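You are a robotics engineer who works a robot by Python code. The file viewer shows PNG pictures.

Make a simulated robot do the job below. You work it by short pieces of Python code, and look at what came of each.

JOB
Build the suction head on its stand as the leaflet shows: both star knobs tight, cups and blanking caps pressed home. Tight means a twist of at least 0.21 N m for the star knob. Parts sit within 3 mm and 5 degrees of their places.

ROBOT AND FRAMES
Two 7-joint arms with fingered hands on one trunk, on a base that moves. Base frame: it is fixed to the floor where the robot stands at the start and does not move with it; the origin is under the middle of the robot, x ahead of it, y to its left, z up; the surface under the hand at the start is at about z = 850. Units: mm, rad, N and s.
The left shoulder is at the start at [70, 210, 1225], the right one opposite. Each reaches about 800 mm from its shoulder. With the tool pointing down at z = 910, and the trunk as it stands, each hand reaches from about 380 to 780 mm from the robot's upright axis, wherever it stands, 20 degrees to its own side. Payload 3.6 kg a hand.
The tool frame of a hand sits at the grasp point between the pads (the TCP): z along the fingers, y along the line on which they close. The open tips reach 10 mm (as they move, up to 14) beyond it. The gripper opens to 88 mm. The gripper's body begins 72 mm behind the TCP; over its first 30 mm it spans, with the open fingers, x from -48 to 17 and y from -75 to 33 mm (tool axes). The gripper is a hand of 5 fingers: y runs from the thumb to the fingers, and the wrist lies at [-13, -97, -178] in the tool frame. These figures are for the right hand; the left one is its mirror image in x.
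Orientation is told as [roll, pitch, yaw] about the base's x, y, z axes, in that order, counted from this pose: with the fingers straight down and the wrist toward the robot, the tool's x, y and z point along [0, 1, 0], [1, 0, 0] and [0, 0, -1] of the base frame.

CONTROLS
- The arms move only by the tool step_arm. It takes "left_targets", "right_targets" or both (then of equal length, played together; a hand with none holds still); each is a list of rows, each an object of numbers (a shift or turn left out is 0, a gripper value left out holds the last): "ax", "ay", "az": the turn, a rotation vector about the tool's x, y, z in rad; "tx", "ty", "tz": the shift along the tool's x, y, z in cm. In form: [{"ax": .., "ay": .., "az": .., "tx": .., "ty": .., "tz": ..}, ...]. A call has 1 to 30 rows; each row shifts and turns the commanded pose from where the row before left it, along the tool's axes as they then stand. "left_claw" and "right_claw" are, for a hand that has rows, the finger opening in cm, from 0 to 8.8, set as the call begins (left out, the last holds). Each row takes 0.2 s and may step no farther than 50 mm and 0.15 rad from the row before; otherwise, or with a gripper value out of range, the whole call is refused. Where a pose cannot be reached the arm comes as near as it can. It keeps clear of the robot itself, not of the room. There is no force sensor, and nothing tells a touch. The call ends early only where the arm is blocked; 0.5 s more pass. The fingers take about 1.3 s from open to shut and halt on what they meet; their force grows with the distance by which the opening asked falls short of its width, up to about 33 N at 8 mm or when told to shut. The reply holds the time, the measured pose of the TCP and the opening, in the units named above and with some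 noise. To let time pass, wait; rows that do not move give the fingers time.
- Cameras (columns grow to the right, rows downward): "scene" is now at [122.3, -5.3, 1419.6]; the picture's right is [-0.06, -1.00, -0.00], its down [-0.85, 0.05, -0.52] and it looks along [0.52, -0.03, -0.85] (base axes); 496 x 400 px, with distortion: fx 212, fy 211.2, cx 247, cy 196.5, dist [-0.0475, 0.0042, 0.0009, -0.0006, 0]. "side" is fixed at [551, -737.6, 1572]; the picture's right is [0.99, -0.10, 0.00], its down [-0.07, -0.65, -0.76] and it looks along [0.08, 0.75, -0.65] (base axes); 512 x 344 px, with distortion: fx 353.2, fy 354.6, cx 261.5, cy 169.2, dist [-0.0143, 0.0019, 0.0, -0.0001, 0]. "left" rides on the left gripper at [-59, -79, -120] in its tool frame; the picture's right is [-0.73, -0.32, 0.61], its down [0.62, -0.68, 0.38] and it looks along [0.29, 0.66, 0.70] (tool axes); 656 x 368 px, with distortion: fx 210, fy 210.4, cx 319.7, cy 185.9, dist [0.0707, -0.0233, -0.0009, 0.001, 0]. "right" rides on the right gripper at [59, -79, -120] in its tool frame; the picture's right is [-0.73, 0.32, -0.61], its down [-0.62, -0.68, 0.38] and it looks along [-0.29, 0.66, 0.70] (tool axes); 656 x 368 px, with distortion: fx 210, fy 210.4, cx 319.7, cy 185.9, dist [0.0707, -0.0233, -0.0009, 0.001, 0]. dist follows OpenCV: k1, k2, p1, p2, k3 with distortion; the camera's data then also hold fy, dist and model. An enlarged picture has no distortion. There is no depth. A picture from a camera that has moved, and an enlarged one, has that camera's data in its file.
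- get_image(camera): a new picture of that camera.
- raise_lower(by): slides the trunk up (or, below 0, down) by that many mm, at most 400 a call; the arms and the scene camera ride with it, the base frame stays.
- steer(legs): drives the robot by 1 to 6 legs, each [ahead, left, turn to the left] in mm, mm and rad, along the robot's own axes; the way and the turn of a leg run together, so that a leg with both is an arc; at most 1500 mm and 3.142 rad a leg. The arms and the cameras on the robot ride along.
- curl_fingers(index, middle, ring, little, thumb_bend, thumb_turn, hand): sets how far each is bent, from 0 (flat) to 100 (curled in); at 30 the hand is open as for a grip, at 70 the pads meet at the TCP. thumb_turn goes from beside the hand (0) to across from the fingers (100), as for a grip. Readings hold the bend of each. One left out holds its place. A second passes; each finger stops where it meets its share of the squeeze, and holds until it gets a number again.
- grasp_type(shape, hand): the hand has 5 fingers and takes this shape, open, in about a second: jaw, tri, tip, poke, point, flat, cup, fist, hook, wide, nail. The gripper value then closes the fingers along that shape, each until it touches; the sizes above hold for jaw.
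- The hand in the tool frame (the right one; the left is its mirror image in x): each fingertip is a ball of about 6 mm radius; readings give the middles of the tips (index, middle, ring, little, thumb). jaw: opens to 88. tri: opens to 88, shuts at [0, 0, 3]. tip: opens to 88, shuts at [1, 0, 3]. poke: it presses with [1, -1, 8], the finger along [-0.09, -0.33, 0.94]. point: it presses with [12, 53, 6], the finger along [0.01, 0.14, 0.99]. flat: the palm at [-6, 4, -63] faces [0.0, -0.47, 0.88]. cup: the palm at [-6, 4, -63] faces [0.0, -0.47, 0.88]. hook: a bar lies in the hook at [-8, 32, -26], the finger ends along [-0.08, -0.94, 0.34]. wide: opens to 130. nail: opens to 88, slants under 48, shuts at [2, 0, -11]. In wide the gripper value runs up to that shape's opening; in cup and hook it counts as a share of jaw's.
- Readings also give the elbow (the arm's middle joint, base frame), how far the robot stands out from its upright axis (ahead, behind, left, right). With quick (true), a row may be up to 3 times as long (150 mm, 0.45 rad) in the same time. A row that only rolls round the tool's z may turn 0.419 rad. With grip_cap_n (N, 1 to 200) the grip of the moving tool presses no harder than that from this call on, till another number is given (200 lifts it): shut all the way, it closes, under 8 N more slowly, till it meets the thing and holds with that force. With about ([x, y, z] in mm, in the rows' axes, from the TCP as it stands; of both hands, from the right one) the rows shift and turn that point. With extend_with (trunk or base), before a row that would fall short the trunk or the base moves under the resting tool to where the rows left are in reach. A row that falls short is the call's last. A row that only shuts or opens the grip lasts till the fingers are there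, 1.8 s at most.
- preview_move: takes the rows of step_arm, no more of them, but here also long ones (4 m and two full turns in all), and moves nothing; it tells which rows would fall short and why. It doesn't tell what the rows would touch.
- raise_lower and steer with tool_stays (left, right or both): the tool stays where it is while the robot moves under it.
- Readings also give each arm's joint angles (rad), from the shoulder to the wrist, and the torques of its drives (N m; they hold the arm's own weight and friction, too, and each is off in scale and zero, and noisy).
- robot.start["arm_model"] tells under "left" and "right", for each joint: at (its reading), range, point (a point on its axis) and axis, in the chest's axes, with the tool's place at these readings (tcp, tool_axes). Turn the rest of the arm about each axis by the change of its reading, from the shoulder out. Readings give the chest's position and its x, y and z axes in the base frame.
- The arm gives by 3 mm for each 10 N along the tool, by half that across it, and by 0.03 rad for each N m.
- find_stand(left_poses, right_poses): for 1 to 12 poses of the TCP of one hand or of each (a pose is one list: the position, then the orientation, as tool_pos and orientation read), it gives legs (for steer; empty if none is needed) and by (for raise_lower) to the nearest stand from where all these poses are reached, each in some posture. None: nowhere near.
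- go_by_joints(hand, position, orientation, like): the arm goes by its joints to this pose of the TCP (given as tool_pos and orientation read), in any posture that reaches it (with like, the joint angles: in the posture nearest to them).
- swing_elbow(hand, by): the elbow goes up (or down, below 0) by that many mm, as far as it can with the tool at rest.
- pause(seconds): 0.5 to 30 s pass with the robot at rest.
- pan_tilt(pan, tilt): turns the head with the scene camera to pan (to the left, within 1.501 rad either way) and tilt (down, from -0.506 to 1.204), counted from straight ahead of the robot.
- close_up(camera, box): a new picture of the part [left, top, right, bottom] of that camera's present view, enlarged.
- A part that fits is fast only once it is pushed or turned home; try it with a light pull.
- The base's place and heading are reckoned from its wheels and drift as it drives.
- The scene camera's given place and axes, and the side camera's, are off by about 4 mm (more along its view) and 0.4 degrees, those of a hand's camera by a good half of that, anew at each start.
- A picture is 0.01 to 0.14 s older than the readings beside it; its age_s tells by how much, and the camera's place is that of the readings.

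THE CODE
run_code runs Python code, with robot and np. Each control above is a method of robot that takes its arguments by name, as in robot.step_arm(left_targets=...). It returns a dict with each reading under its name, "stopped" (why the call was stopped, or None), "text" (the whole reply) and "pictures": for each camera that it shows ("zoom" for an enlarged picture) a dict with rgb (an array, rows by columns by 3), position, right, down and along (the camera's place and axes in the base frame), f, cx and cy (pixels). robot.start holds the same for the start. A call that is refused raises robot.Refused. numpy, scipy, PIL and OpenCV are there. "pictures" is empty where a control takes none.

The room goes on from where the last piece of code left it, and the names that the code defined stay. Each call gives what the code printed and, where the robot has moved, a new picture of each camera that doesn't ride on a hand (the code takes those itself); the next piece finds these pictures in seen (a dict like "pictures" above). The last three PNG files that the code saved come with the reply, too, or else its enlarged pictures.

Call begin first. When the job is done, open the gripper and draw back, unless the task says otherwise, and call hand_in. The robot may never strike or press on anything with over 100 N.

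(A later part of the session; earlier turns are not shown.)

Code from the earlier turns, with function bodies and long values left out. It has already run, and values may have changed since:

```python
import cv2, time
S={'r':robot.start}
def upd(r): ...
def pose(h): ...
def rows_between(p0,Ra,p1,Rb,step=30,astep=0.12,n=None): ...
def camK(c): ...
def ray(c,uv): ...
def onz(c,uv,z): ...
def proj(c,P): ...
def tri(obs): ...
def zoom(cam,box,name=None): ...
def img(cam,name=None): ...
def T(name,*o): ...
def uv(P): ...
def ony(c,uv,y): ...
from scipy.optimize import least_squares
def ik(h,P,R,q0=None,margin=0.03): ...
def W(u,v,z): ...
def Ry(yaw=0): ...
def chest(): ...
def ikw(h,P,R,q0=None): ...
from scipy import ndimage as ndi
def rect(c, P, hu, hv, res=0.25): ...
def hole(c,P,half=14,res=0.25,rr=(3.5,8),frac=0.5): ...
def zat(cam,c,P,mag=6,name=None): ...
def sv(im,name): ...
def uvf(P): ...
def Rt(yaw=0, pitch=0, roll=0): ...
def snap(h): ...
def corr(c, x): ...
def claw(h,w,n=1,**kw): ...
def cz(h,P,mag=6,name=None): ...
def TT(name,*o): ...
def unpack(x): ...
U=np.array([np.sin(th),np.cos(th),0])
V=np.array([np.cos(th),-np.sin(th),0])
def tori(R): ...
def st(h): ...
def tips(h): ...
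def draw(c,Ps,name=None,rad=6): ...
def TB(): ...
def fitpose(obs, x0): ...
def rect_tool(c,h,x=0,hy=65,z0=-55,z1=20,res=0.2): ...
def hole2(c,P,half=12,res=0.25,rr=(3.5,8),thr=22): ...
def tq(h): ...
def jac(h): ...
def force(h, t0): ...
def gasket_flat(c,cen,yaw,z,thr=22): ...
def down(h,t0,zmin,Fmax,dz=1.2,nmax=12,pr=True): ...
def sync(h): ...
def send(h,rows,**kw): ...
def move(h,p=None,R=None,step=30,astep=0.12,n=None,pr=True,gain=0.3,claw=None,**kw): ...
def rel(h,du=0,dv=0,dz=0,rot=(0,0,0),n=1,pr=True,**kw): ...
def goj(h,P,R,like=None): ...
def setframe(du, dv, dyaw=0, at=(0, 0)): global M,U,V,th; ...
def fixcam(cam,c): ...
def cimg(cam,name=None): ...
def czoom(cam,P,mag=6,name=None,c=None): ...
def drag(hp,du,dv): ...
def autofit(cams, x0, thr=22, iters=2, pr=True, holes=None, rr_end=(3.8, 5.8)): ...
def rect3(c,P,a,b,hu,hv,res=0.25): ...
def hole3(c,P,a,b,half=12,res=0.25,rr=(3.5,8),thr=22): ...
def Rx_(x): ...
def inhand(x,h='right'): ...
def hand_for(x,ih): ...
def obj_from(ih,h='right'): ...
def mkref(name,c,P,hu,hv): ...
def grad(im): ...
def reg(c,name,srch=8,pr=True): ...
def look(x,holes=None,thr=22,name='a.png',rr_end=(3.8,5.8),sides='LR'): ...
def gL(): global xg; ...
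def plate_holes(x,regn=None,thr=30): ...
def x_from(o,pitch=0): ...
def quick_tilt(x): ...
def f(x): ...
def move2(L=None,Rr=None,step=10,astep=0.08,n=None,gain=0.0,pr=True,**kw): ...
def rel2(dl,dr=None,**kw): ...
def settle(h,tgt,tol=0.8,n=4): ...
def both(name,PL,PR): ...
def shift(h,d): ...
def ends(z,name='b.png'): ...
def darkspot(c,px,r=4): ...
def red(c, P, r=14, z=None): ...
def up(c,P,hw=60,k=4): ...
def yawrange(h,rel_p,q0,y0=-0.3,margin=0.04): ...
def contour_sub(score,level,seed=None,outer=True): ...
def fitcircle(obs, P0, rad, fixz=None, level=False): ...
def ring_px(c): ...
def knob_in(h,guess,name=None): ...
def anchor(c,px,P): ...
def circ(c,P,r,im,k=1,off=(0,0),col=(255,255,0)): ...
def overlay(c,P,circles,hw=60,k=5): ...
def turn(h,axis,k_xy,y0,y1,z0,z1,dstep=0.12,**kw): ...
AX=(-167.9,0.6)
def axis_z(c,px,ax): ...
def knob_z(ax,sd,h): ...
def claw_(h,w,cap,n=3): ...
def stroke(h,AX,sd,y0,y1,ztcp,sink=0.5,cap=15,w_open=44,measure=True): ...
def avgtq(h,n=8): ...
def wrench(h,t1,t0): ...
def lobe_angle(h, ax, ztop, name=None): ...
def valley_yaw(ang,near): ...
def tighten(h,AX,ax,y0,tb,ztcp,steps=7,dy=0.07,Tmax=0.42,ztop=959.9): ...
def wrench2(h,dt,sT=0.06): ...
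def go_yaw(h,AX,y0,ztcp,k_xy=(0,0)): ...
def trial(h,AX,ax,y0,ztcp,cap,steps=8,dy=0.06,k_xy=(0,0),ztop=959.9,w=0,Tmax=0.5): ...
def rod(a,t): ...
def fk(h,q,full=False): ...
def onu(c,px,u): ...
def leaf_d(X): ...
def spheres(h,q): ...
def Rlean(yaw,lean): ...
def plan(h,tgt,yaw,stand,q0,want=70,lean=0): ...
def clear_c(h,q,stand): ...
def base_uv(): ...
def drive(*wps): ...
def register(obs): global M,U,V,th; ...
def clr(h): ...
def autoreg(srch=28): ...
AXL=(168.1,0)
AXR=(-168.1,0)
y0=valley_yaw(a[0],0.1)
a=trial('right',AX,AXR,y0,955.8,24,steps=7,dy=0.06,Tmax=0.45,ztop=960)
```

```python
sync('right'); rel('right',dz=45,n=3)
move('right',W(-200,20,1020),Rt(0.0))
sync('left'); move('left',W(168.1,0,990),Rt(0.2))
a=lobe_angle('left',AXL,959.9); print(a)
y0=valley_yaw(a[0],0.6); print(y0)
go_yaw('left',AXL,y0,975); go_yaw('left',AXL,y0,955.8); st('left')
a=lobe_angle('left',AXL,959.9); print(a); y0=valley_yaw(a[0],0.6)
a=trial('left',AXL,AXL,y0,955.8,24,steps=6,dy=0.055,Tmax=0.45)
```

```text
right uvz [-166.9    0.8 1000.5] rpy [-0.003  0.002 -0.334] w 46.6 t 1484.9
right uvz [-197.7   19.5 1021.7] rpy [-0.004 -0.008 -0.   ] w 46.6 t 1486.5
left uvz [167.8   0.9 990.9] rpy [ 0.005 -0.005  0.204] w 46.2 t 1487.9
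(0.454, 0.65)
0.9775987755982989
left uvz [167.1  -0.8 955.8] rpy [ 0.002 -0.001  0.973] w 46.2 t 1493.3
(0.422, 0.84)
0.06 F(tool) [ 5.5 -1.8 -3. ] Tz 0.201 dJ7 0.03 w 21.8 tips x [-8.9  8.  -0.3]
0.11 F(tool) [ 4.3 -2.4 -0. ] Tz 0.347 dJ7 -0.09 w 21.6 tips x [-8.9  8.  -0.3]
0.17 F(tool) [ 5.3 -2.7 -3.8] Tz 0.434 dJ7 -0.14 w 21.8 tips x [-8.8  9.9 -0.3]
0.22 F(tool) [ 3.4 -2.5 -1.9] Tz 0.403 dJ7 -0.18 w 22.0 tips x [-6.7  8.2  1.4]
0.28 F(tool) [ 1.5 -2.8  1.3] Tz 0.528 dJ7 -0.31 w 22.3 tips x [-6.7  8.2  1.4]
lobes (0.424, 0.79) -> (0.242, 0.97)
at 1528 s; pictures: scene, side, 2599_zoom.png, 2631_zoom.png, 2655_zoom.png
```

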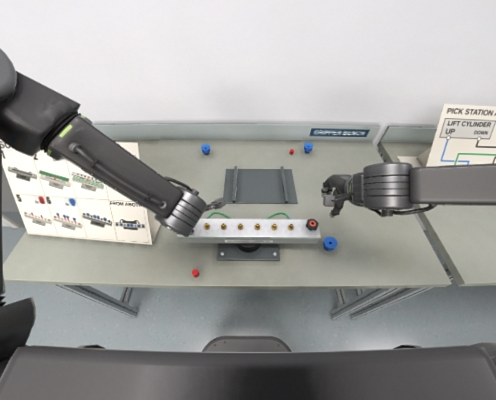

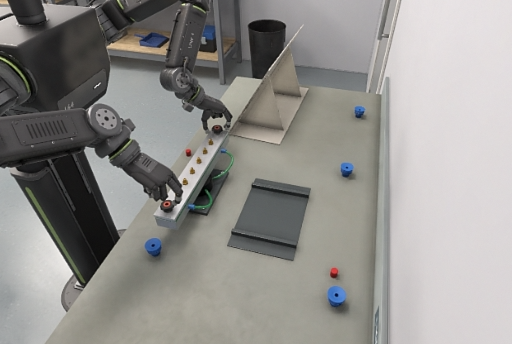

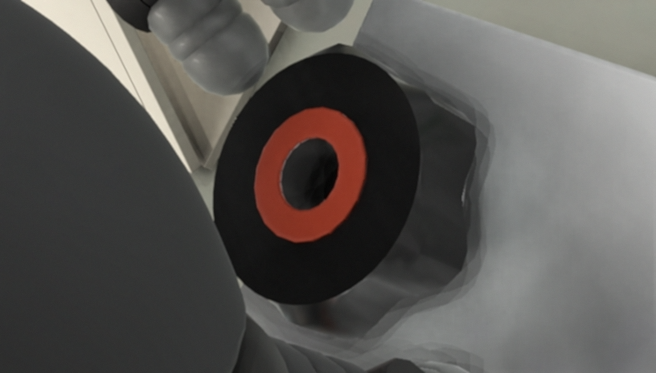

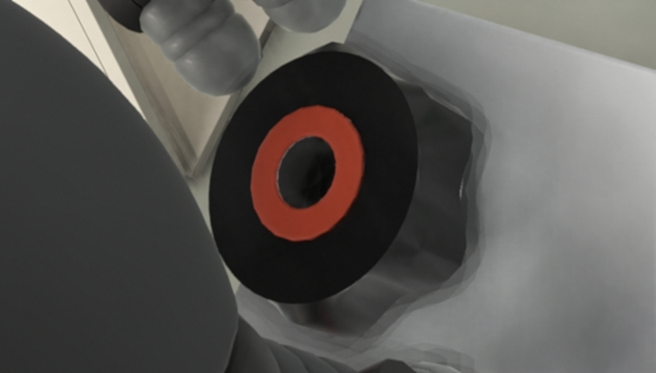

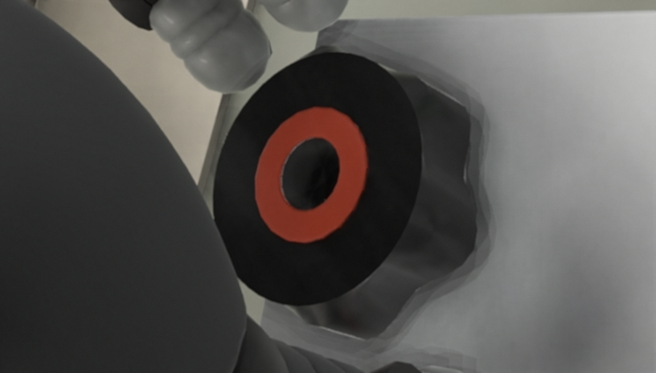

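```python
def la3(h,ax,zt): 
    v=np.array([lobe_angle(h,ax,zt)[0] for i in range(3)]); return float(np.angle(np.exp(6j*v).mean())/6)
def wrap6(x): return (x+np.pi/6)%(np.pi/3)-np.pi/6
def quick(h,AX_,ax,zt,a0,dy=0.26,cap=24,near=0.3):
    y0=valley_yaw(a0,near); go_yaw(h,AX_,y0,955.8); b0=la3(h,ax,zt)
    claw_(h,0,cap,n=6); turn(h,AX_,(0,0),y0,y0-dy,955.8,955.8,dstep=0.03); robot.pause(seconds=0.5)
    w=S['r'][h+'_width']; tx=np.array(S['r'][h+'_fingertips'])[[0,1,4],0]; ym=tori(pose(h)[1])[2]
    claw_(h,46,30); go_yaw(h,AX_,y0,955.8); b1=la3(h,ax,zt)
    print('y0 %.2f turned %.3f knob %.3f -> %.3f adv %.3f'%(y0,y0-ym,b0,b1,-wrap6(b1-b0)),w,tx); return b1
aa=0.242
for i in range(3): aa=quick('left',AXL,AXL,959.9,aa)
```

```text
y0 0.77 turned 0.246 knob 0.218 -> 0.255 adv -0.037 21.4 [-8.1  8.1 -3.8]
y0 0.78 turned 0.247 knob 0.239 -> 0.279 adv -0.040 22.0 [-6.8  7.6 -4.1]
y0 0.80 turned 0.254 knob 0.262 -> 0.249 adv 0.013 21.7 [-8.1  9.5 -5. ]
at 1566 s; pictures: scene, side, 2721_zoom.png, 2723_zoom.png, 2725_zoom.png
```

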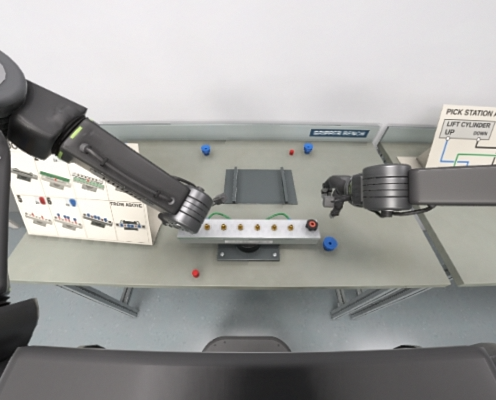

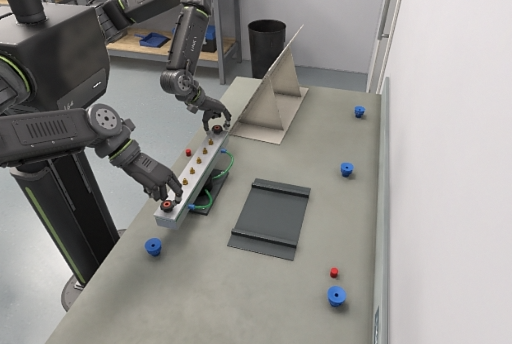

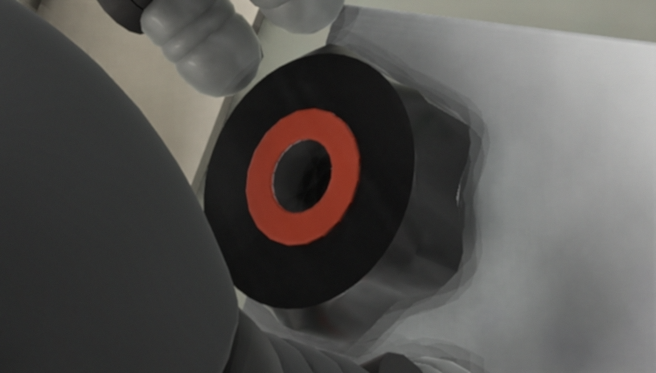

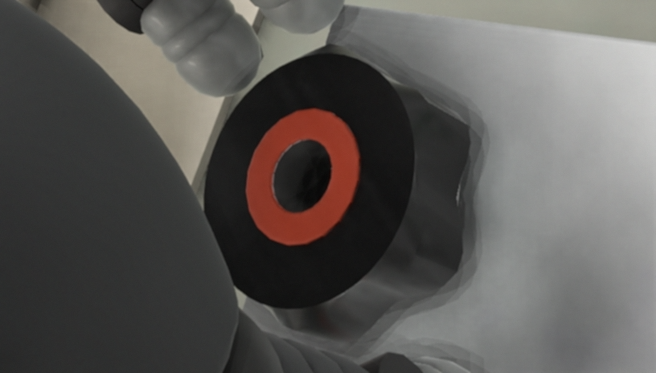

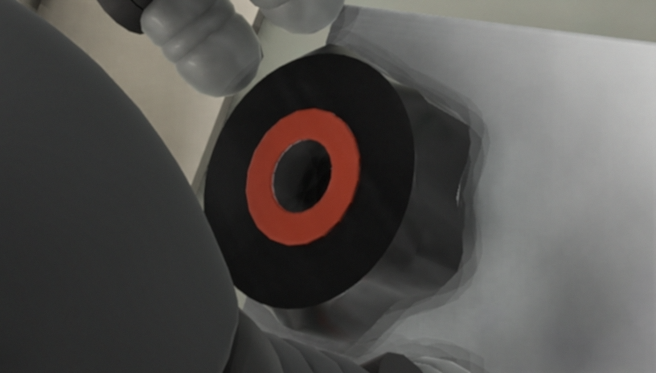

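```python
sync('left'); rel('left',dz=45,n=3)
move('left',W(120,60,1080),Rt(0.0))
print(base_uv())
c=robot.close_up(camera='scene',box=[5,185,165,250])['pictures']['zoom']; sv(c['rgb'],'leaf.png')
c=czoom('side',W(139,-99.5,860),6,'capA_side.png')
c=czoom('side',W(-241,-17,866),6,'cupA_side.png')
```

```text
left uvz [ 168.7    0.2 1000.4] rpy [0.002 0.    0.804] w 45.7 t 1566.8
left uvz [ 116.9   59.1 1081. ] rpy [-0.001 -0.01  -0.004] w 45.7 t 1568.8
[   2.584 -417.565    0.002]
at 1569 s; pictures: scene, side, leaf.png, capA_side.png, cupA_side.png
```

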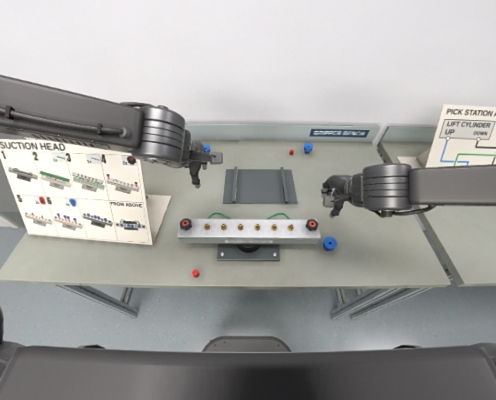

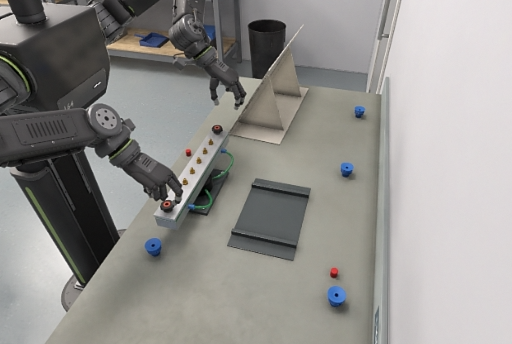

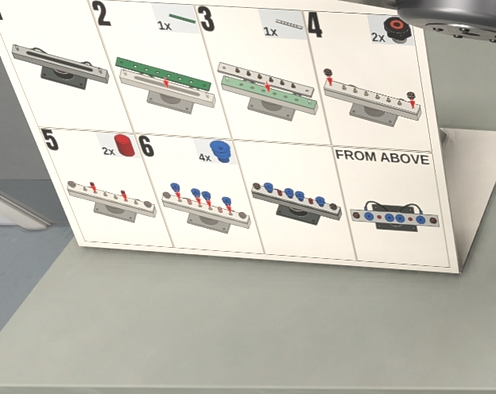

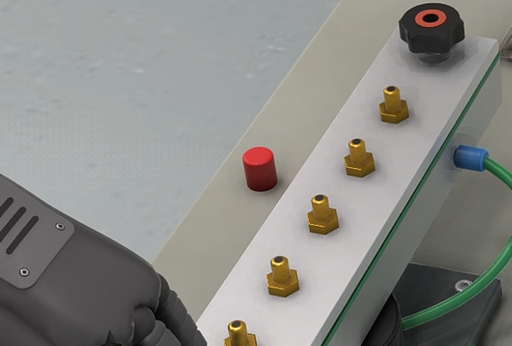

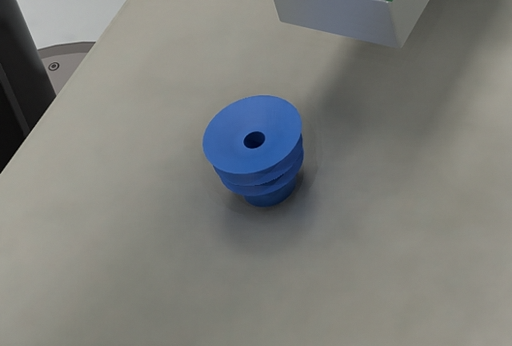

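```python
def rays_of(c,px):
    K,d,Rm,t=camK(c); x=cv2.undistortPoints(np.asarray(px,float)[:,None,:],K,d)[:,0]; v=np.c_[x,np.ones(len(x))]@Rm; return t,v/np.linalg.norm(v,axis=1)[:,None]
def colscore(c,kind):
    f=cv2.GaussianBlur(np.asarray(c['rgb']).astype(np.float32),(0,0),0.6)+6
    return (f[...,0]-np.maximum(f[...,1],f[...,2]))/f.sum(2) if kind=='r' else (f[...,2]-f[...,0])/f.sum(2)
def sil(c,P,kind,lev=None,dark=0):
    s=colscore(c,kind); lev=lev or (0.17 if kind=='r' else 0.16)
    lab,n=ndi.label(s>lev); p=proj(c,P)
    best=None
    for i in range(1,n+1):
        m=lab==i
        if m.sum()<150: continue
        yy,xx=np.nonzero(m); d=np.hypot(xx-p[0],yy-p[1]).min()
        if best is None or d<best[0]: best=(d,m)
    m=ndi.binary_dilation(best[1],iterations=3)
    px=contour_sub(np.where(m,s,0),lev); H,Wd=s.shape
    px=px[(px[:,0]>3)&(px[:,0]<Wd-4)&(px[:,1]>3)&(px[:,1]<H-4)]
    return px[::max(1,len(px)//250)]
def silres(t,v,B,n,prof):
    # prof: (zs, rs) along axis n from the base point B; signed miss distance of each ray
    zs,rs=prof; vn=v@n; s=(((B-t)@n)+zs[None,:])/vn[:,None]
    X=t+v[:,None,:]*s[...,None]-B-zs[None,:,None]*n; r=np.linalg.norm(X,axis=2); d=r-rs[None,:]
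    i=d.argmin(1); k=np.arange(len(v)); e=X[k,i]/r[k,i][:,None]
    # scale to the distance across the ray
    tg=np.cross(n,e); nn=np.cross(tg,v); nn/=np.linalg.norm(nn,axis=1)[:,None]
    return d[k,i]*np.abs((nn*e).sum(1))
def cylprof(r,h,ch=0.8): 
    zs=np.linspace(0,h,38); return zs,r-np.maximum(0,zs-(h-ch))
cs={k:czoom(k,W(139,-99.5,860),6) for k in ('scene','side')}
ob=[rays_of(c,sil(c,W(139,-99.5,860),'r')) for c in cs.values()]
Z=np.array([0,0,1.])
for k,o in zip(cs,ob):
    s=least_squares(lambda x: silres(*o,W(x[0],x[1],850),Z,cylprof(x[2],x[3])),[139,-99.5,8,18],loss='soft_l1',f_scale=0.2); print(k,s.x.round(2),np.abs(s.fun).mean().round(2))
print(S['r']['chest position'])
```

```text
scene [144.53 -99.55   8.19  19.16] 0.19
side [143.85 -99.92   7.92  19.22] 0.12
[53.3, 180.4, 1228.7]
at 1569 s; pictures: 2736_zoom.png, 2738_zoom.png
```

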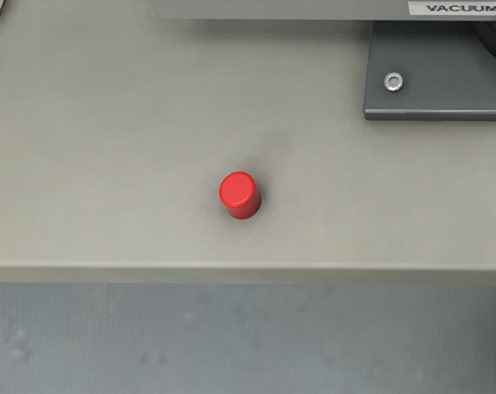

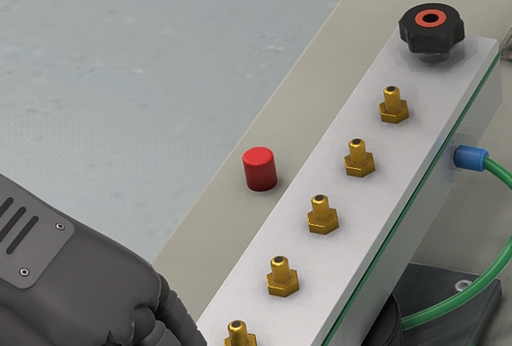

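```python
sync('right'); move('right',W(-260,60,1080),Rt(0.0))
drive((2,-492,0)); autoreg()
sync('left'); 
move('left',W(144.2,-99.7,1020),Rt(0.0))
claw('left',34,grip_cap_n=15)
move('left',W(144.2,-99.7,900),Rt(0.0))
c=cimg('left','l.png')
cs={k:czoom(k,W(144,-99.5,860),6) for k in ('left',)}
for k in cs:
    o=rays_of(cs[k],sil(cs[k],W(144,-99.5,860),'r'))
    s=least_squares(lambda x: silres(*o,W(x[0],x[1],850),Z,cylprof(x[2],x[3])),[144,-99.5,8,18],loss='soft_l1',f_scale=0.2); print(k,s.x.round(2),np.abs(s.fun).mean().round(2))
sv(cs['left']['rgb'],'z.png')
```

```text
right uvz [-260.6   61.6 1078.4] rpy [ 0.004  0.002 -0.   ] w 46.6 t 1570.4
base [   2.099 -490.913    0.006] chest z 1229.1
reg LN 0.05 0.1 q 0.95
reg RN 0.2 0.04 q 0.97
shift [0.1 0.1] 0.0004 res [ 0.   0.1 -0.  -0.1]
reg LN -0.06 -0.01 q 0.97
reg RN 0.11 -0.0 q 0.96
shift [0. 0.] -0.0 res [ 0.   0.1 -0.  -0.1]
!! ['left hand out of reach, approached as far as the arm can: row 4 (row 4: joint 4 at its end (1 is at the shoulder); short by 16.0 mm and 0.0 rad)']
left uvz [ 141.3  -89.3 1029.3] rpy [-0.003 -0.011 -0.005] w 45.7 t 1573.4
left w 33.8 [[-7.1, 22.6, 2.8], [6.9, 22.8, 2.7], [20.6, -5.5, -45.6], [31.5, -7.3, -52.3], [0.3, -23.1, 3.2]] [55.0, 55.0, 95.0, 96.0, 55.0, 100.0]
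left uvz [ 143.6 -101.   898.6] rpy [0.003 0.007 0.004] w 33.9 t 1575.8
left [ 145.42 -100.23    8.37   18.98] 0.07
at 1576 s; pictures: scene, side, l.png, z.png
```

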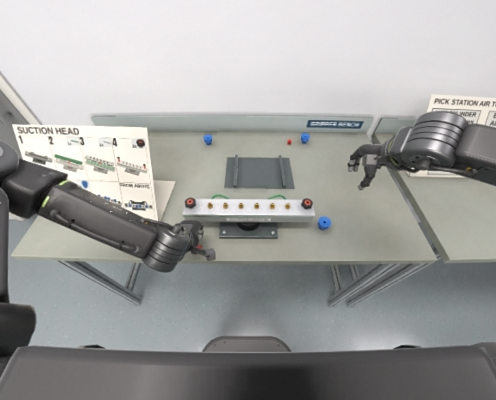

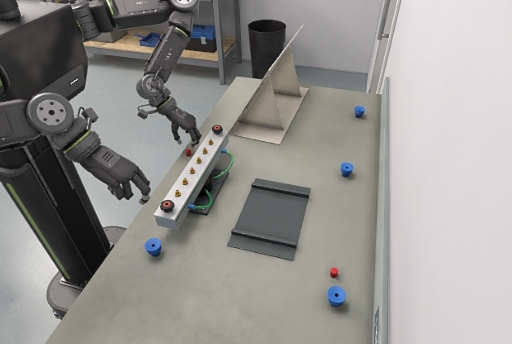

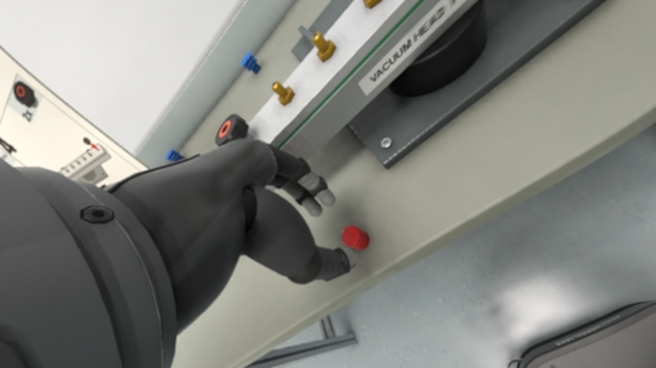

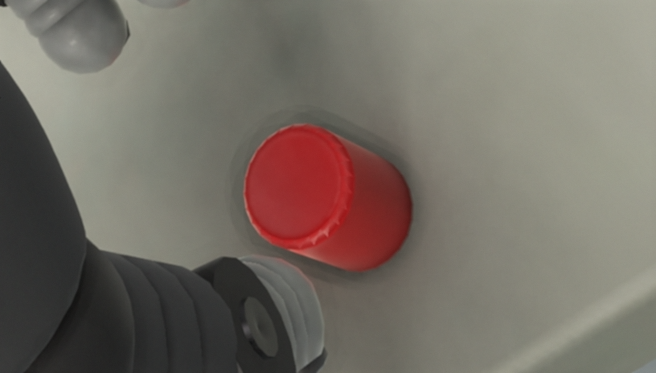

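```python
h='left'
move(h,W(145,-101,875),Rt(0.0)); move(h,W(145,-101,864),Rt(0.0),n=3); settle(h,[145,-101,864])
claw(h,0,n=8,grip_cap_n=5); claw(h,0,n=3,grip_cap_n=12)
st(h)
z=czoom('side',W(145,-100,865),6,'s.png'); z=czoom(h,W(145,-100,860),4,'z.png')
```

```text
left uvz [ 143.3 -102.7  872.3] rpy [0.004 0.008 0.005] w 33.9 t 1576.6
left uvz [ 144.6 -101.3  864.9] rpy [0.004 0.01  0.005] w 33.9 t 1577.6
left uvz [ 145.6 -101.6  863.9] rpy [0.004 0.01  0.005] w 33.9 t 1579.9
left w 8.4 [[-7.5, 11.2, 3.0], [7.2, 7.4, 2.8], [21.9, -4.8, -52.3], [31.3, -6.6, -56.3], [0.7, -13.3, 2.8]] [65.0, 69.0, 100.0, 100.0, 65.0, 100.0]
left w 4.0 [[-8.9, 11.4, 3.6], [7.8, 4.6, 2.7], [20.7, -4.6, -54.6], [30.7, -5.0, -59.0], [-0.4, -11.2, 2.6]] [64.0, 70.0, 100.0, 100.0, 67.0, 100.0]
left uvz [ 145.5 -101.6  864.2] rpy [0.003 0.008 0.005] w 4.0 t 1583.8
at 1584 s; pictures: scene, side, s.png, z.png
```

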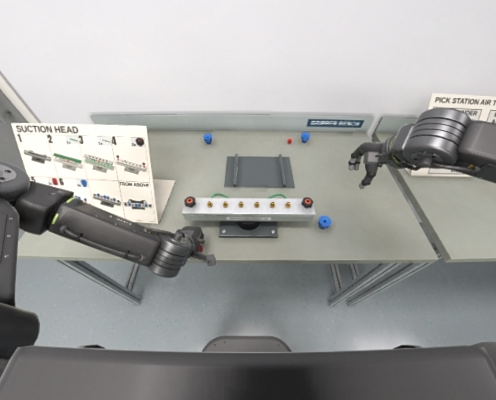

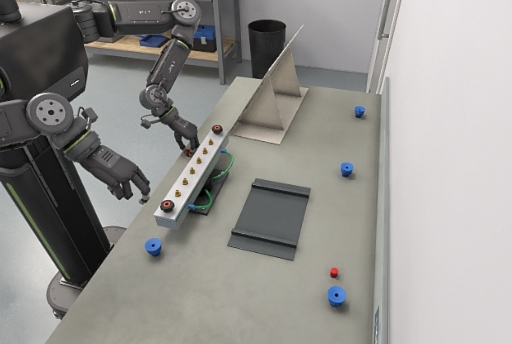

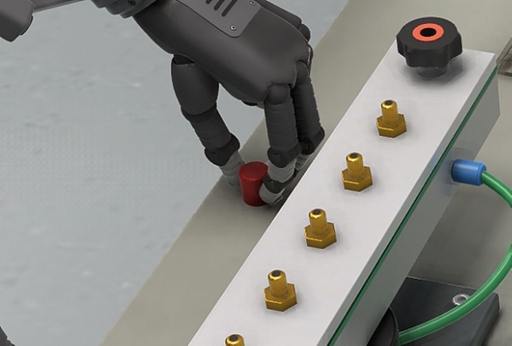

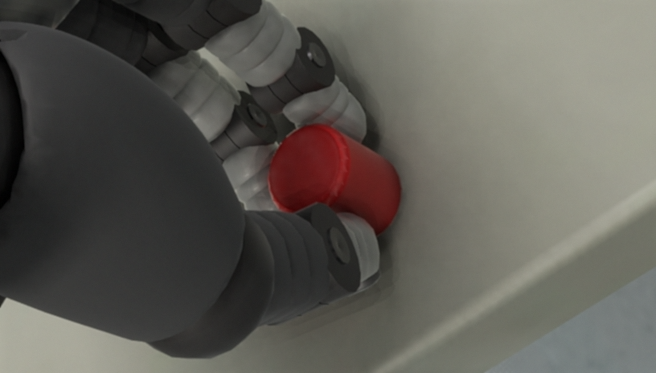

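```python
claw(h,30,n=5,grip_cap_n=12)
def capfit(c,P,z0=850,r=8.3,hh=19,mask=None,pr=True):
    px=sil(c,P,'r'); o=rays_of(c,px); q=uvf(P)
    s=least_squares(lambda x: silres(*o,W(x[0],x[1],z0),Z,cylprof(r,hh)),q[:2],loss='cauchy',f_scale=0.15)
    if pr: print('cap',s.x.round(2),'med',np.median(np.abs(s.fun)).round(2))
    return s.x
z=czoom(h,W(141,-101,860),5,'z.png'); p=capfit(z,W(141,-101,860))
z=czoom('side',W(141,-101,860),6,'s.png'); p2=capfit(z,W(141,-101,860),r=7.9)
```

```text
left w 29.8 [[-7.0, 21.6, 3.7], [7.9, 21.0, 3.3], [20.7, -5.8, -46.9], [30.9, -6.3, -51.4], [0.5, -22.1, 3.1]] [56.0, 57.0, 95.0, 96.0, 57.0, 100.0]
cap [143.62 -99.69] med 0.08
cap [ 141.91 -100.25] med 0.1
at 1586 s; pictures: scene, side, z.png, s.png
```

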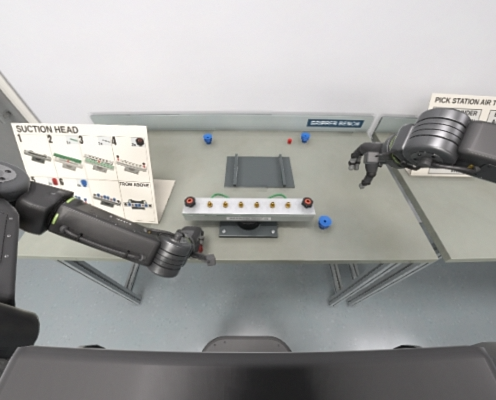

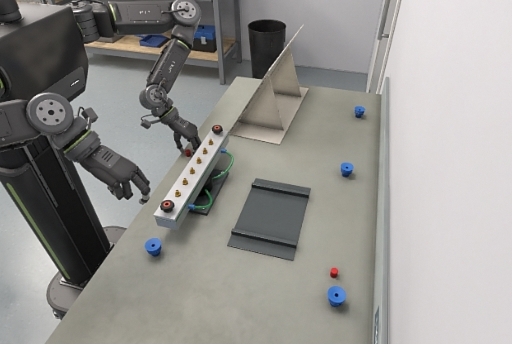

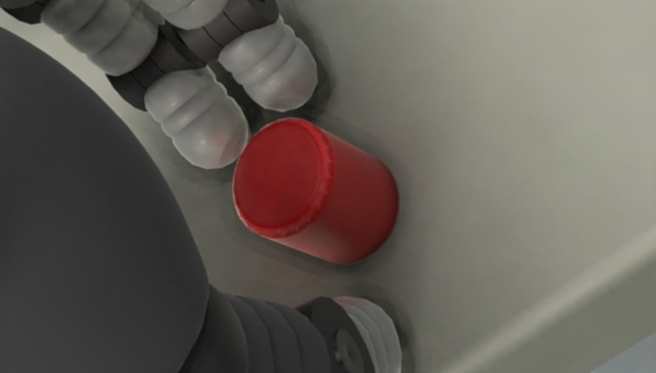

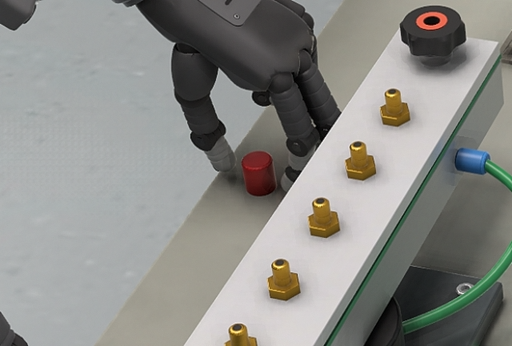

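```python
sync(h); settle(h,[141.9,-101,863.5],tol=0.6,n=5)
claw(h,19,n=4,grip_cap_n=12)
claw(h,10.5,n=6,grip_cap_n=12)
st(h)
z=czoom('side',W(142,-100,865),6,'s.png'); z=czoom(h,W(142,-100,860),4,'z.png')
```

```text
left uvz [ 141.5 -100.5  863. ] rpy [0.004 0.008 0.005] w 29.8 t 1587.3
left w 18.9 [[-7.6, 16.0, 2.9], [7.6, 14.6, 2.7], [20.9, -5.2, -46.4], [29.3, -7.3, -51.3], [0.4, -16.9, 2.9]] [61.0, 61.0, 95.0, 96.0, 62.0, 100.0]
left w 11.3 [[-7.3, 11.7, 3.4], [8.0, 10.3, 3.9], [20.8, -6.5, -51.9], [30.4, -6.2, -56.9], [-0.2, -12.3, 1.5]] [66.0, 66.0, 100.0, 100.0, 65.0, 100.0]
left uvz [ 141.5 -100.5  862.9] rpy [0.004 0.008 0.005] w 11.3 t 1590.8
at 1591 s; pictures: scene, side, s.png, z.png
```

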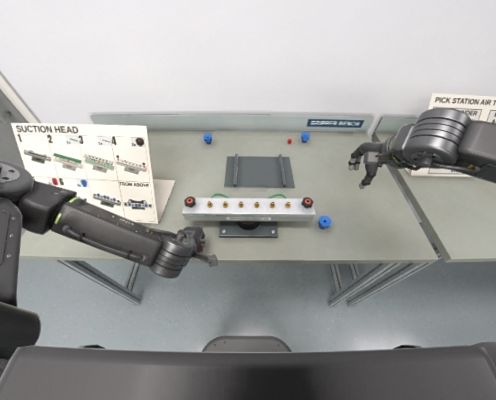

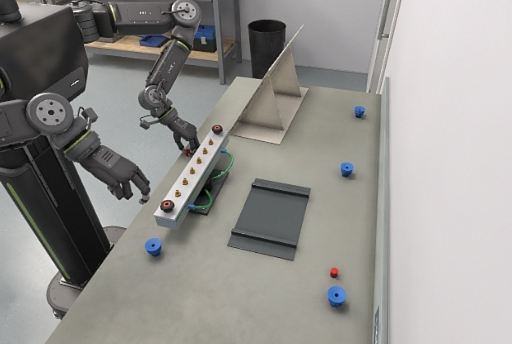

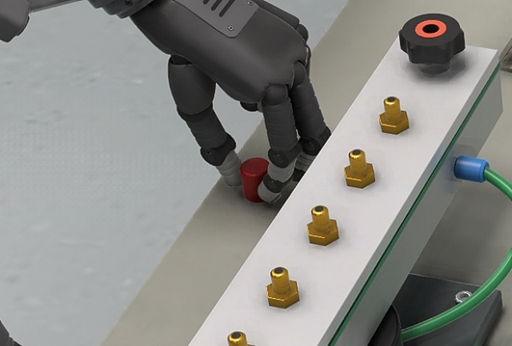

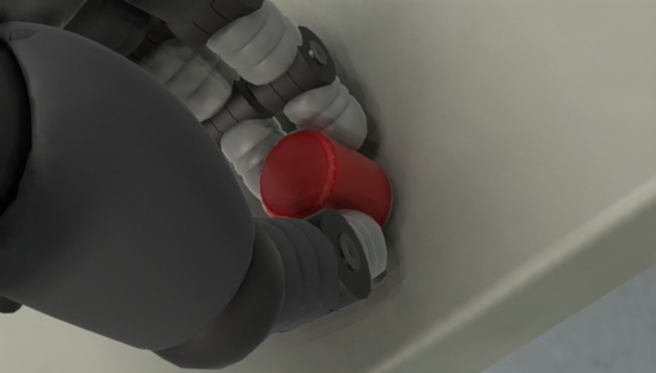

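```python
claw(h,7.3,n=5,grip_cap_n=12)
rel(h,dz=8,n=2); rel(h,dz=20,n=3)
def posefit(obs,B0,profs,tilt=True,fs=0.15,prior=0.0):
    q=uvf(B0)
    def un(x):
        n=Z+(x[3]*U+x[4]*V if tilt else 0); return W(*x[:3]),n/np.linalg.norm(n)
    def f(x):
        B,n=un(x); return np.r_[np.concatenate([silres(*o,B,n,p) for o,p in zip(obs,profs)]),1e-3*x[3:5],prior*(x[:3]-q)]
    s=least_squares(f,np.r_[q,0,0],x_scale=[1,1,1,.05,.05],loss='soft_l1',f_scale=0.3)
    s=least_squares(f,s.x,x_scale=[1,1,1,.05,.05],loss='cauchy',f_scale=fs)
    return s.x,np.median(np.abs(s.fun))
def drawrev(c,x,prof,name,idx=(0,-1)):
    im=np.ascontiguousarray(np.asarray(c['rgb']).astype(np.uint8)); n=Z+x[3]*U+x[4]*V; n/=np.linalg.norm(n); e1=np.cross(n,V); e1/=np.linalg.norm(e1); e2=np.cross(n,e1)
    for i in idx:
        for a in np.linspace(0,2*np.pi,40,endpoint=False):
            p=proj(c,W(*x[:3])+n*prof[0][i]+prof[1][i]*(np.cos(a)*e1+np.sin(a)*e2)); cv2.circle(im,(int(round(p[0])),int(round(p[1]))),1,(255,255,0),-1)
    sv(im,name)
def intool(h,P): 
    p,R=pose(h); return (R.T@(P-p)).round(2)
p=uvf(pose(h)[0]); B0=W(p[0],p[1],p[2]-13)
zs=czoom('side',B0+10*Z,6); zh=czoom(h,B0+10*Z,5)
ob=[rays_of(z,sil(z,B0+10*Z,'r')) for z in (zs,zh)]; pf=[cylprof(7.9,19),cylprof(8.2,19)]
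x,m=posefit(ob,B0,pf); print(x.round(3),m,intool(h,W(*x[:3])))
drawrev(zs,x,pf[0],'s.png'); drawrev(zh,x,pf[1],'z.png')
```

```text
left w 10.3 [[-7.8, 9.9, 3.0], [7.3, 10.6, 2.6], [20.6, -3.6, -54.1], [31.1, -5.2, -58.3], [-0.1, -10.2, 2.1]] [67.0, 67.0, 100.0, 100.0, 66.0, 100.0]
left uvz [ 142.2 -101.4  872.8] rpy [0.003 0.008 0.005] w 10.3 t 1592.9
left uvz [ 141.  -101.9  890.5] rpy [0.003 0.008 0.005] w 10.3 t 1594.2
[137.508 -99.09  880.891   0.151  -0.092] 0.5145655595197655 [-3.5   2.86  9.58]
at 1594 s; pictures: scene, side, s.png, z.png
```

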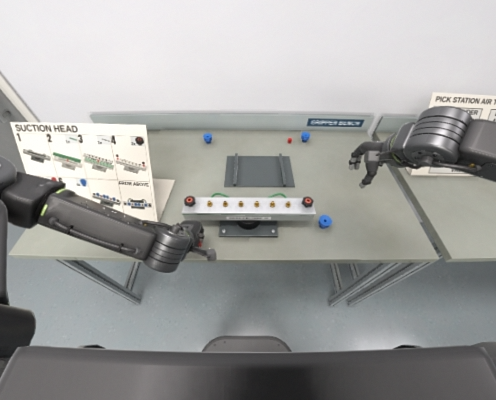

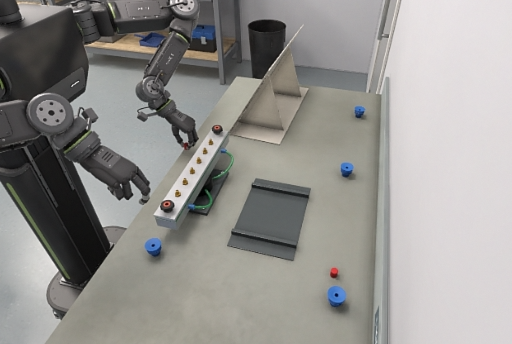

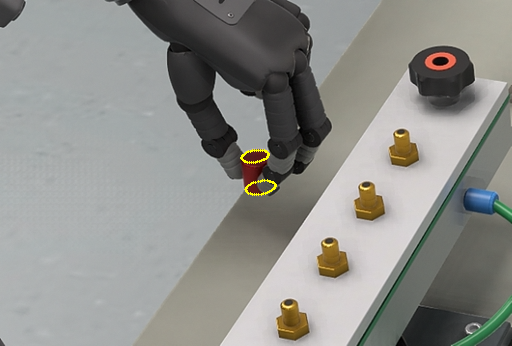

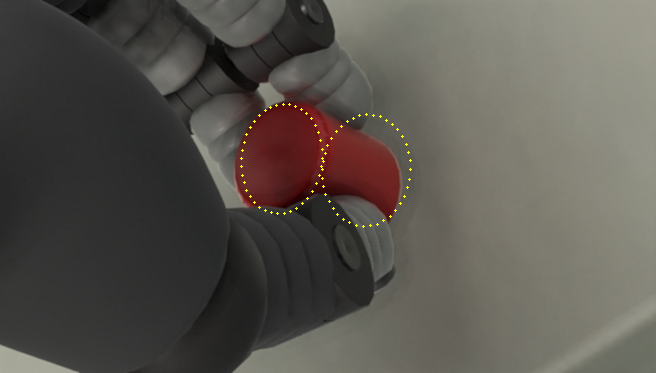

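```python
def convex_only(px,tol=0.8):
    hull=cv2.convexHull(px.astype(np.float32)); d=np.array([abs(cv2.pointPolygonTest(hull,(float(a),float(b)),True)) for a,b in px]); 
    ok=d<tol; ok=ndi.binary_erosion(np.r_[ok[-4:],ok,ok[:4]],iterations=2)[4:-4]; return px[ok]
def showpts(c,px,name,k=2,hw=110,x=None,prof=None,idx=(0,-1)):
    cen=px.mean(0).astype(int); im=np.asarray(c['rgb']).astype(np.uint8); im=cv2.copyMakeBorder(im,hw,hw,hw,hw,cv2.BORDER_CONSTANT)
    im=np.ascontiguousarray(cv2.resize(im[cen[1]:cen[1]+2*hw,cen[0]:cen[0]+2*hw],None,fx=k,fy=k,interpolation=cv2.INTER_CUBIC)); im=(255*(im/255.)**0.7).astype(np.uint8)
    T=lambda p: tuple(int(round(a)) for a in (p-cen+hw+0.5)*k-0.5)
    for p in px: cv2.circle(im,T(p),1,(0,255,0),-1)
    if x is not None:
        n=Z+x[3]*U+x[4]*V; n/=np.linalg.norm(n); e1=np.cross(n,V); e1/=np.linalg.norm(e1); e2=np.cross(n,e1)
        for i in idx:
            for a in np.linspace(0,2*np.pi,40,endpoint=False): cv2.circle(im,T(proj(c,W(*x[:3])+n*prof[0][i]+prof[1][i]*(np.cos(a)*e1+np.sin(a)*e2))),1,(255,255,0),-1)
    if name: sv(im,name)
    return im
pxs=[convex_only(sil(z,B0+10*Z,'r',lev=0.22)) for z in (zs,zh)]
ob=[rays_of(z,p) for z,p in zip((zs,zh),pxs)]
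x,m=posefit(ob,B0,pf); print(x.round(3),m,intool(h,W(*x[:3])))
x2,m=posefit(ob[1:],B0,pf[1:]); print(x2.round(3),m,intool(h,W(*x2[:3])))
sv(np.hstack([showpts(zs,pxs[0],None,k=6,hw=40,x=x,prof=pf[0]),showpts(zh,pxs[1],None,k=2,hw=120,x=x,prof=pf[1])]),'f.png')
```

```text
[ 141.333 -101.175  879.781   -0.121    0.071] 0.2279801295391056 [ 0.33  0.8  10.71]
[141.804 -99.603 878.677  -0.016   0.049] 0.04638332873635127 [ 0.79  2.39 11.81]
at 1594 s; pictures: f.png
```

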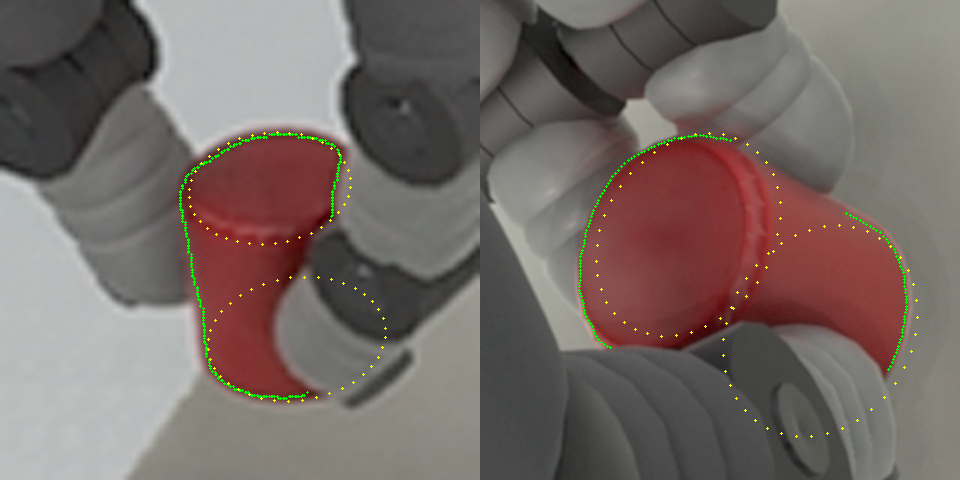

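```python
move(h,W(135,-80,1000),Rt(0.0)); move(h,W(68,-1,990),Rt(0.0)); settle(h,[68,-1,985])
N2=W(68,0,952.5)
zs=czoom('side',N2+12*Z,6,'s.png'); zh=czoom(h,N2+10*Z,4,'z.png'); zc=czoom('scene',N2,6,'c.png')
```

```text
left uvz [135.2 -79.8 998.2] rpy [-0.007 -0.001 -0.003] w 10.4 t 1595.4
left uvz [ 68.1   0.4 991.1] rpy [-0.001 -0.004 -0.003] w 10.7 t 1596.8
left uvz [ 68.4  -1.4 984.8] rpy [-0.003 -0.005 -0.002] w 10.4 t 1598.5
at 1598 s; pictures: scene, side, s.png, z.png, c.png
```

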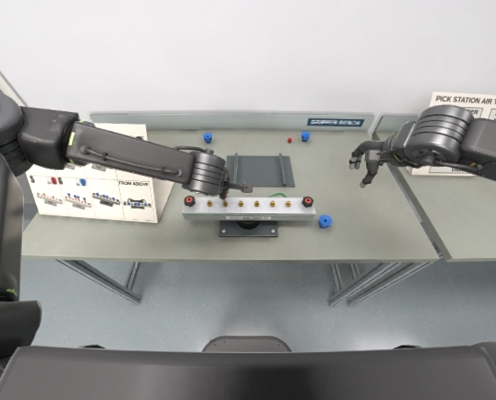

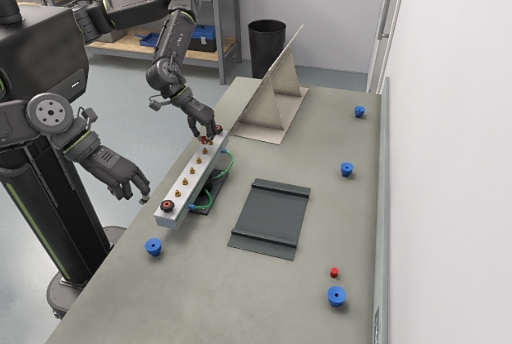

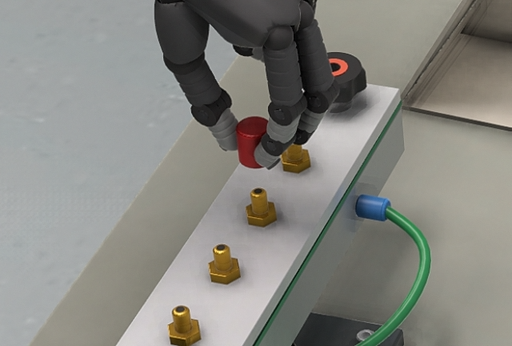

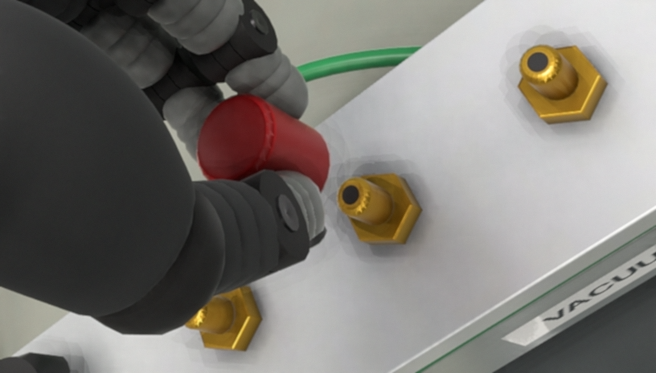

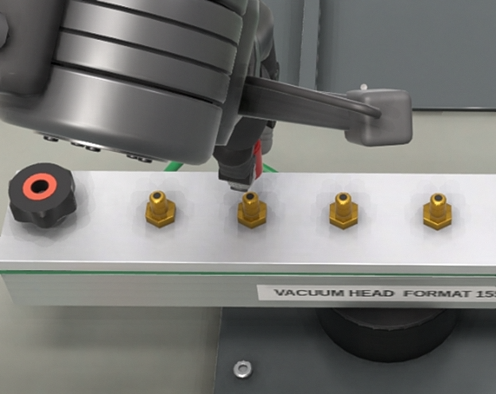

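```python
NZ=952.5
def nip(c,P,half=7):
    res=0.1; im,X=rect(c,P,half,half,res); f=cv2.GaussianBlur(im.astype(np.float32),(0,0),1.5); Rr=f[...,0]
    # dark disc of r=2 inside a bright ring
    yy,xx=np.mgrid[-32:33,-32:33]*res; rr=np.hypot(xx,yy); k=np.where(rr<1.7,-1/(rr<1.7).sum(),0)+np.where((rr>2.2)&(rr<3.1),1/((rr>2.2)&(rr<3.1)).sum(),0)
    yel=f[...,0]-f[...,2]
    s=cv2.filter2D(yel+0.5*Rr,-1,k.astype(np.float32)); s[:25]=s[-25:]=0; s[:,:25]=s[:,-25:]=0
    i,j=np.unravel_index(s.argmax(),s.shape); return proj(c,X[i,j]),X[i,j],float(s.max())
for nm,c in (('side',zs),('hand',zh),('scene',zc)):
    for u in (68,23):
        px,X,q=nip(c,W(u,0,NZ)); print(nm,u,uvf(X).round(2),round(q),px.round(1))
def tie(c,u,pr=True):
    px,X,q=nip(c,W(u,0,NZ)); c2=dict(c); c2['position']=c['position']-(X-W(u,0,NZ))
    if pr: print('  tie',(uvf(X)-[u,0,NZ]).round(2)[:2],round(q))
    return c2
zs2=tie(zs,68); zh2=tie(zh,68)
p=uvf(pose(h)[0]); B0=W(p[0],p[1],p[2]-12)
pxs=[convex_only(sil(z,B0+10*Z,'r',lev=0.22)) for z in (zs2,zh2)]
ob=[rays_of(z,p) for z,p in zip((zs2,zh2),pxs)]; pf=[cylprof(7.8,18.9),cylprof(8.1,19)]
x,m=posefit(ob,B0,pf); print(x.round(3),m,intool(h,W(*x[:3])))
x2,m=posefit(ob[1:],B0,pf[1:]); print(x2.round(3),m,intool(h,W(*x2[:3])))
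sv(np.hstack([showpts(zs2,pxs[0],None,k=6,hw=40,x=x,prof=pf[0]),showpts(zh2,pxs[1],None,k=2,hw=120,x=x,prof=pf[1])]),'f.png')
```

```text
side 68 [ 69.   -1.1 952.5] 87 [257.5 191.1]
side 23 [ 24.   -1.3 952.5] 102 [220.3 247.5]
hand 68 [ 68.7   1.4 952.5] 139 [350.8 195. ]
hand 23 [ 22.9   1.3 952.5] 180 [537.9  62.1]
scene 68 [ 67.5   0.3 952.5] 106 [249.7 196.3]
scene 23 [ 22.4   0.2 952.5] 132 [342.7 196.9]
  tie [ 1.  -1.1] 87
  tie [0.7 1.4] 139
[ 69.088   1.064 972.957  -0.08    0.052] 0.10128293835720567 [ 0.7   2.4  11.85]
[ 68.275  -0.078 975.388  -0.088   0.014] 0.06460684033989218 [-0.12  1.28  9.42]
at 1598 s; pictures: f.png
```

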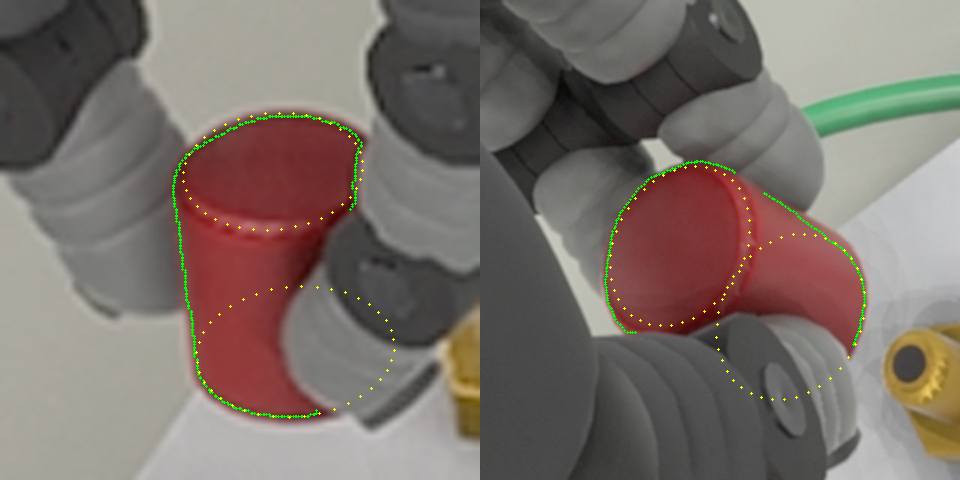

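```python
def edges(c,P,kind,lev=None,L=5,convex=True,tol=0.8):
    px=sil(c,P,kind,lev=lev); n=len(px)
    tg=np.roll(px,-3,0)-np.roll(px,3,0); tg/=np.linalg.norm(tg,axis=1)[:,None]+1e-9; nr=np.c_[tg[:,1],-tg[:,0]]
    if cv2.contourArea(px.astype(np.float32),True)<0: nr=-nr
    if convex:
        hull=cv2.convexHull(px.astype(np.float32)); d=np.array([abs(cv2.pointPolygonTest(hull,(float(a),float(b)),True)) for a,b in px])
        ok=d<tol; ok=ndi.binary_erosion(np.r_[ok[-6:],ok,ok[:6]],iterations=3)[6:-6]
    else: ok=np.ones(n,bool)
    f=np.asarray(c['rgb']).astype(np.float32); ts=np.arange(-L*0.6,L*1.2,0.2); out=[]
    for p,d in zip(px[ok],nr[ok]):
        q=p+ts[:,None]*d; v=np.stack([ndi.map_coordinates(f[...,k],[q[:,1],q[:,0]],order=1,mode='nearest') for k in range(3)],1)
        a,b=v[:4].mean(0),v[-4:].mean(0)
        if np.linalg.norm(b-a)<25: continue
        s=(v-a)@(b-a)/((b-a)@(b-a)); i=np.argmax(s>0.5)
        if i==0: continue
        out.append(p+d*(ts[i-1]+0.2*(0.5-s[i-1])/(s[i]-s[i-1])))
    return np.array(out)
# true size from the standing cap pictures taken earlier
z=cs['left']; o=rays_of(z,edges(z,W(145,-100,860),'r',0.22))
s=least_squares(lambda x: silres(*o,W(x[0],x[1],850),Z,cylprof(x[2],x[3])),[144,-99.5,8,18],loss='soft_l1',f_scale=0.1); print(s.x.round(2),np.abs(s.fun).mean().round(3))
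z=czoom('side',W(-185,416,860),6); o=rays_of(z,edges(z,W(-185,416,860),'r',0.22,L=4))
s=least_squares(lambda x: silres(*o,W(x[0],x[1],850),Z,cylprof(x[2],x[3])),[-185,416,8,18],loss='soft_l1',f_scale=0.1); print(s.x.round(2),np.abs(s.fun).mean().round(3))
pxs=[edges(z,B0+10*Z,'r',0.22,L=L) for z,L in ((zs2,4),(zh2,6))]
ob=[rays_of(z,p) for z,p in zip((zs2,zh2),pxs)]; pf=[cylprof(8.2,19)]*2
x,m=posefit(ob,B0,pf); print(x.round(3),m,intool(h,W(*x[:3])))
x2,m=posefit(ob[1:],B0,pf[1:]); print(x2.round(3),m,intool(h,W(*x2[:3])))
sv(np.hstack([showpts(zs2,pxs[0],None,k=6,hw=40,x=x,prof=pf[0]),showpts(zh2,pxs[1],None,k=2,hw=120,x=x,prof=pf[1])]),'f.png')
```

```text
[ 145.37 -100.18    8.49   18.64] 0.042
[-182.09  413.61    8.36   19.03] 0.031
[ 68.476   1.452 972.825  -0.02    0.036] 0.07231606135929049 [ 0.09  2.79 11.99]
[ 67.695   0.205 975.23   -0.031   0.007] 0.04020785985637077 [-0.7   1.56  9.58]
at 1598 s; pictures: f.png
```

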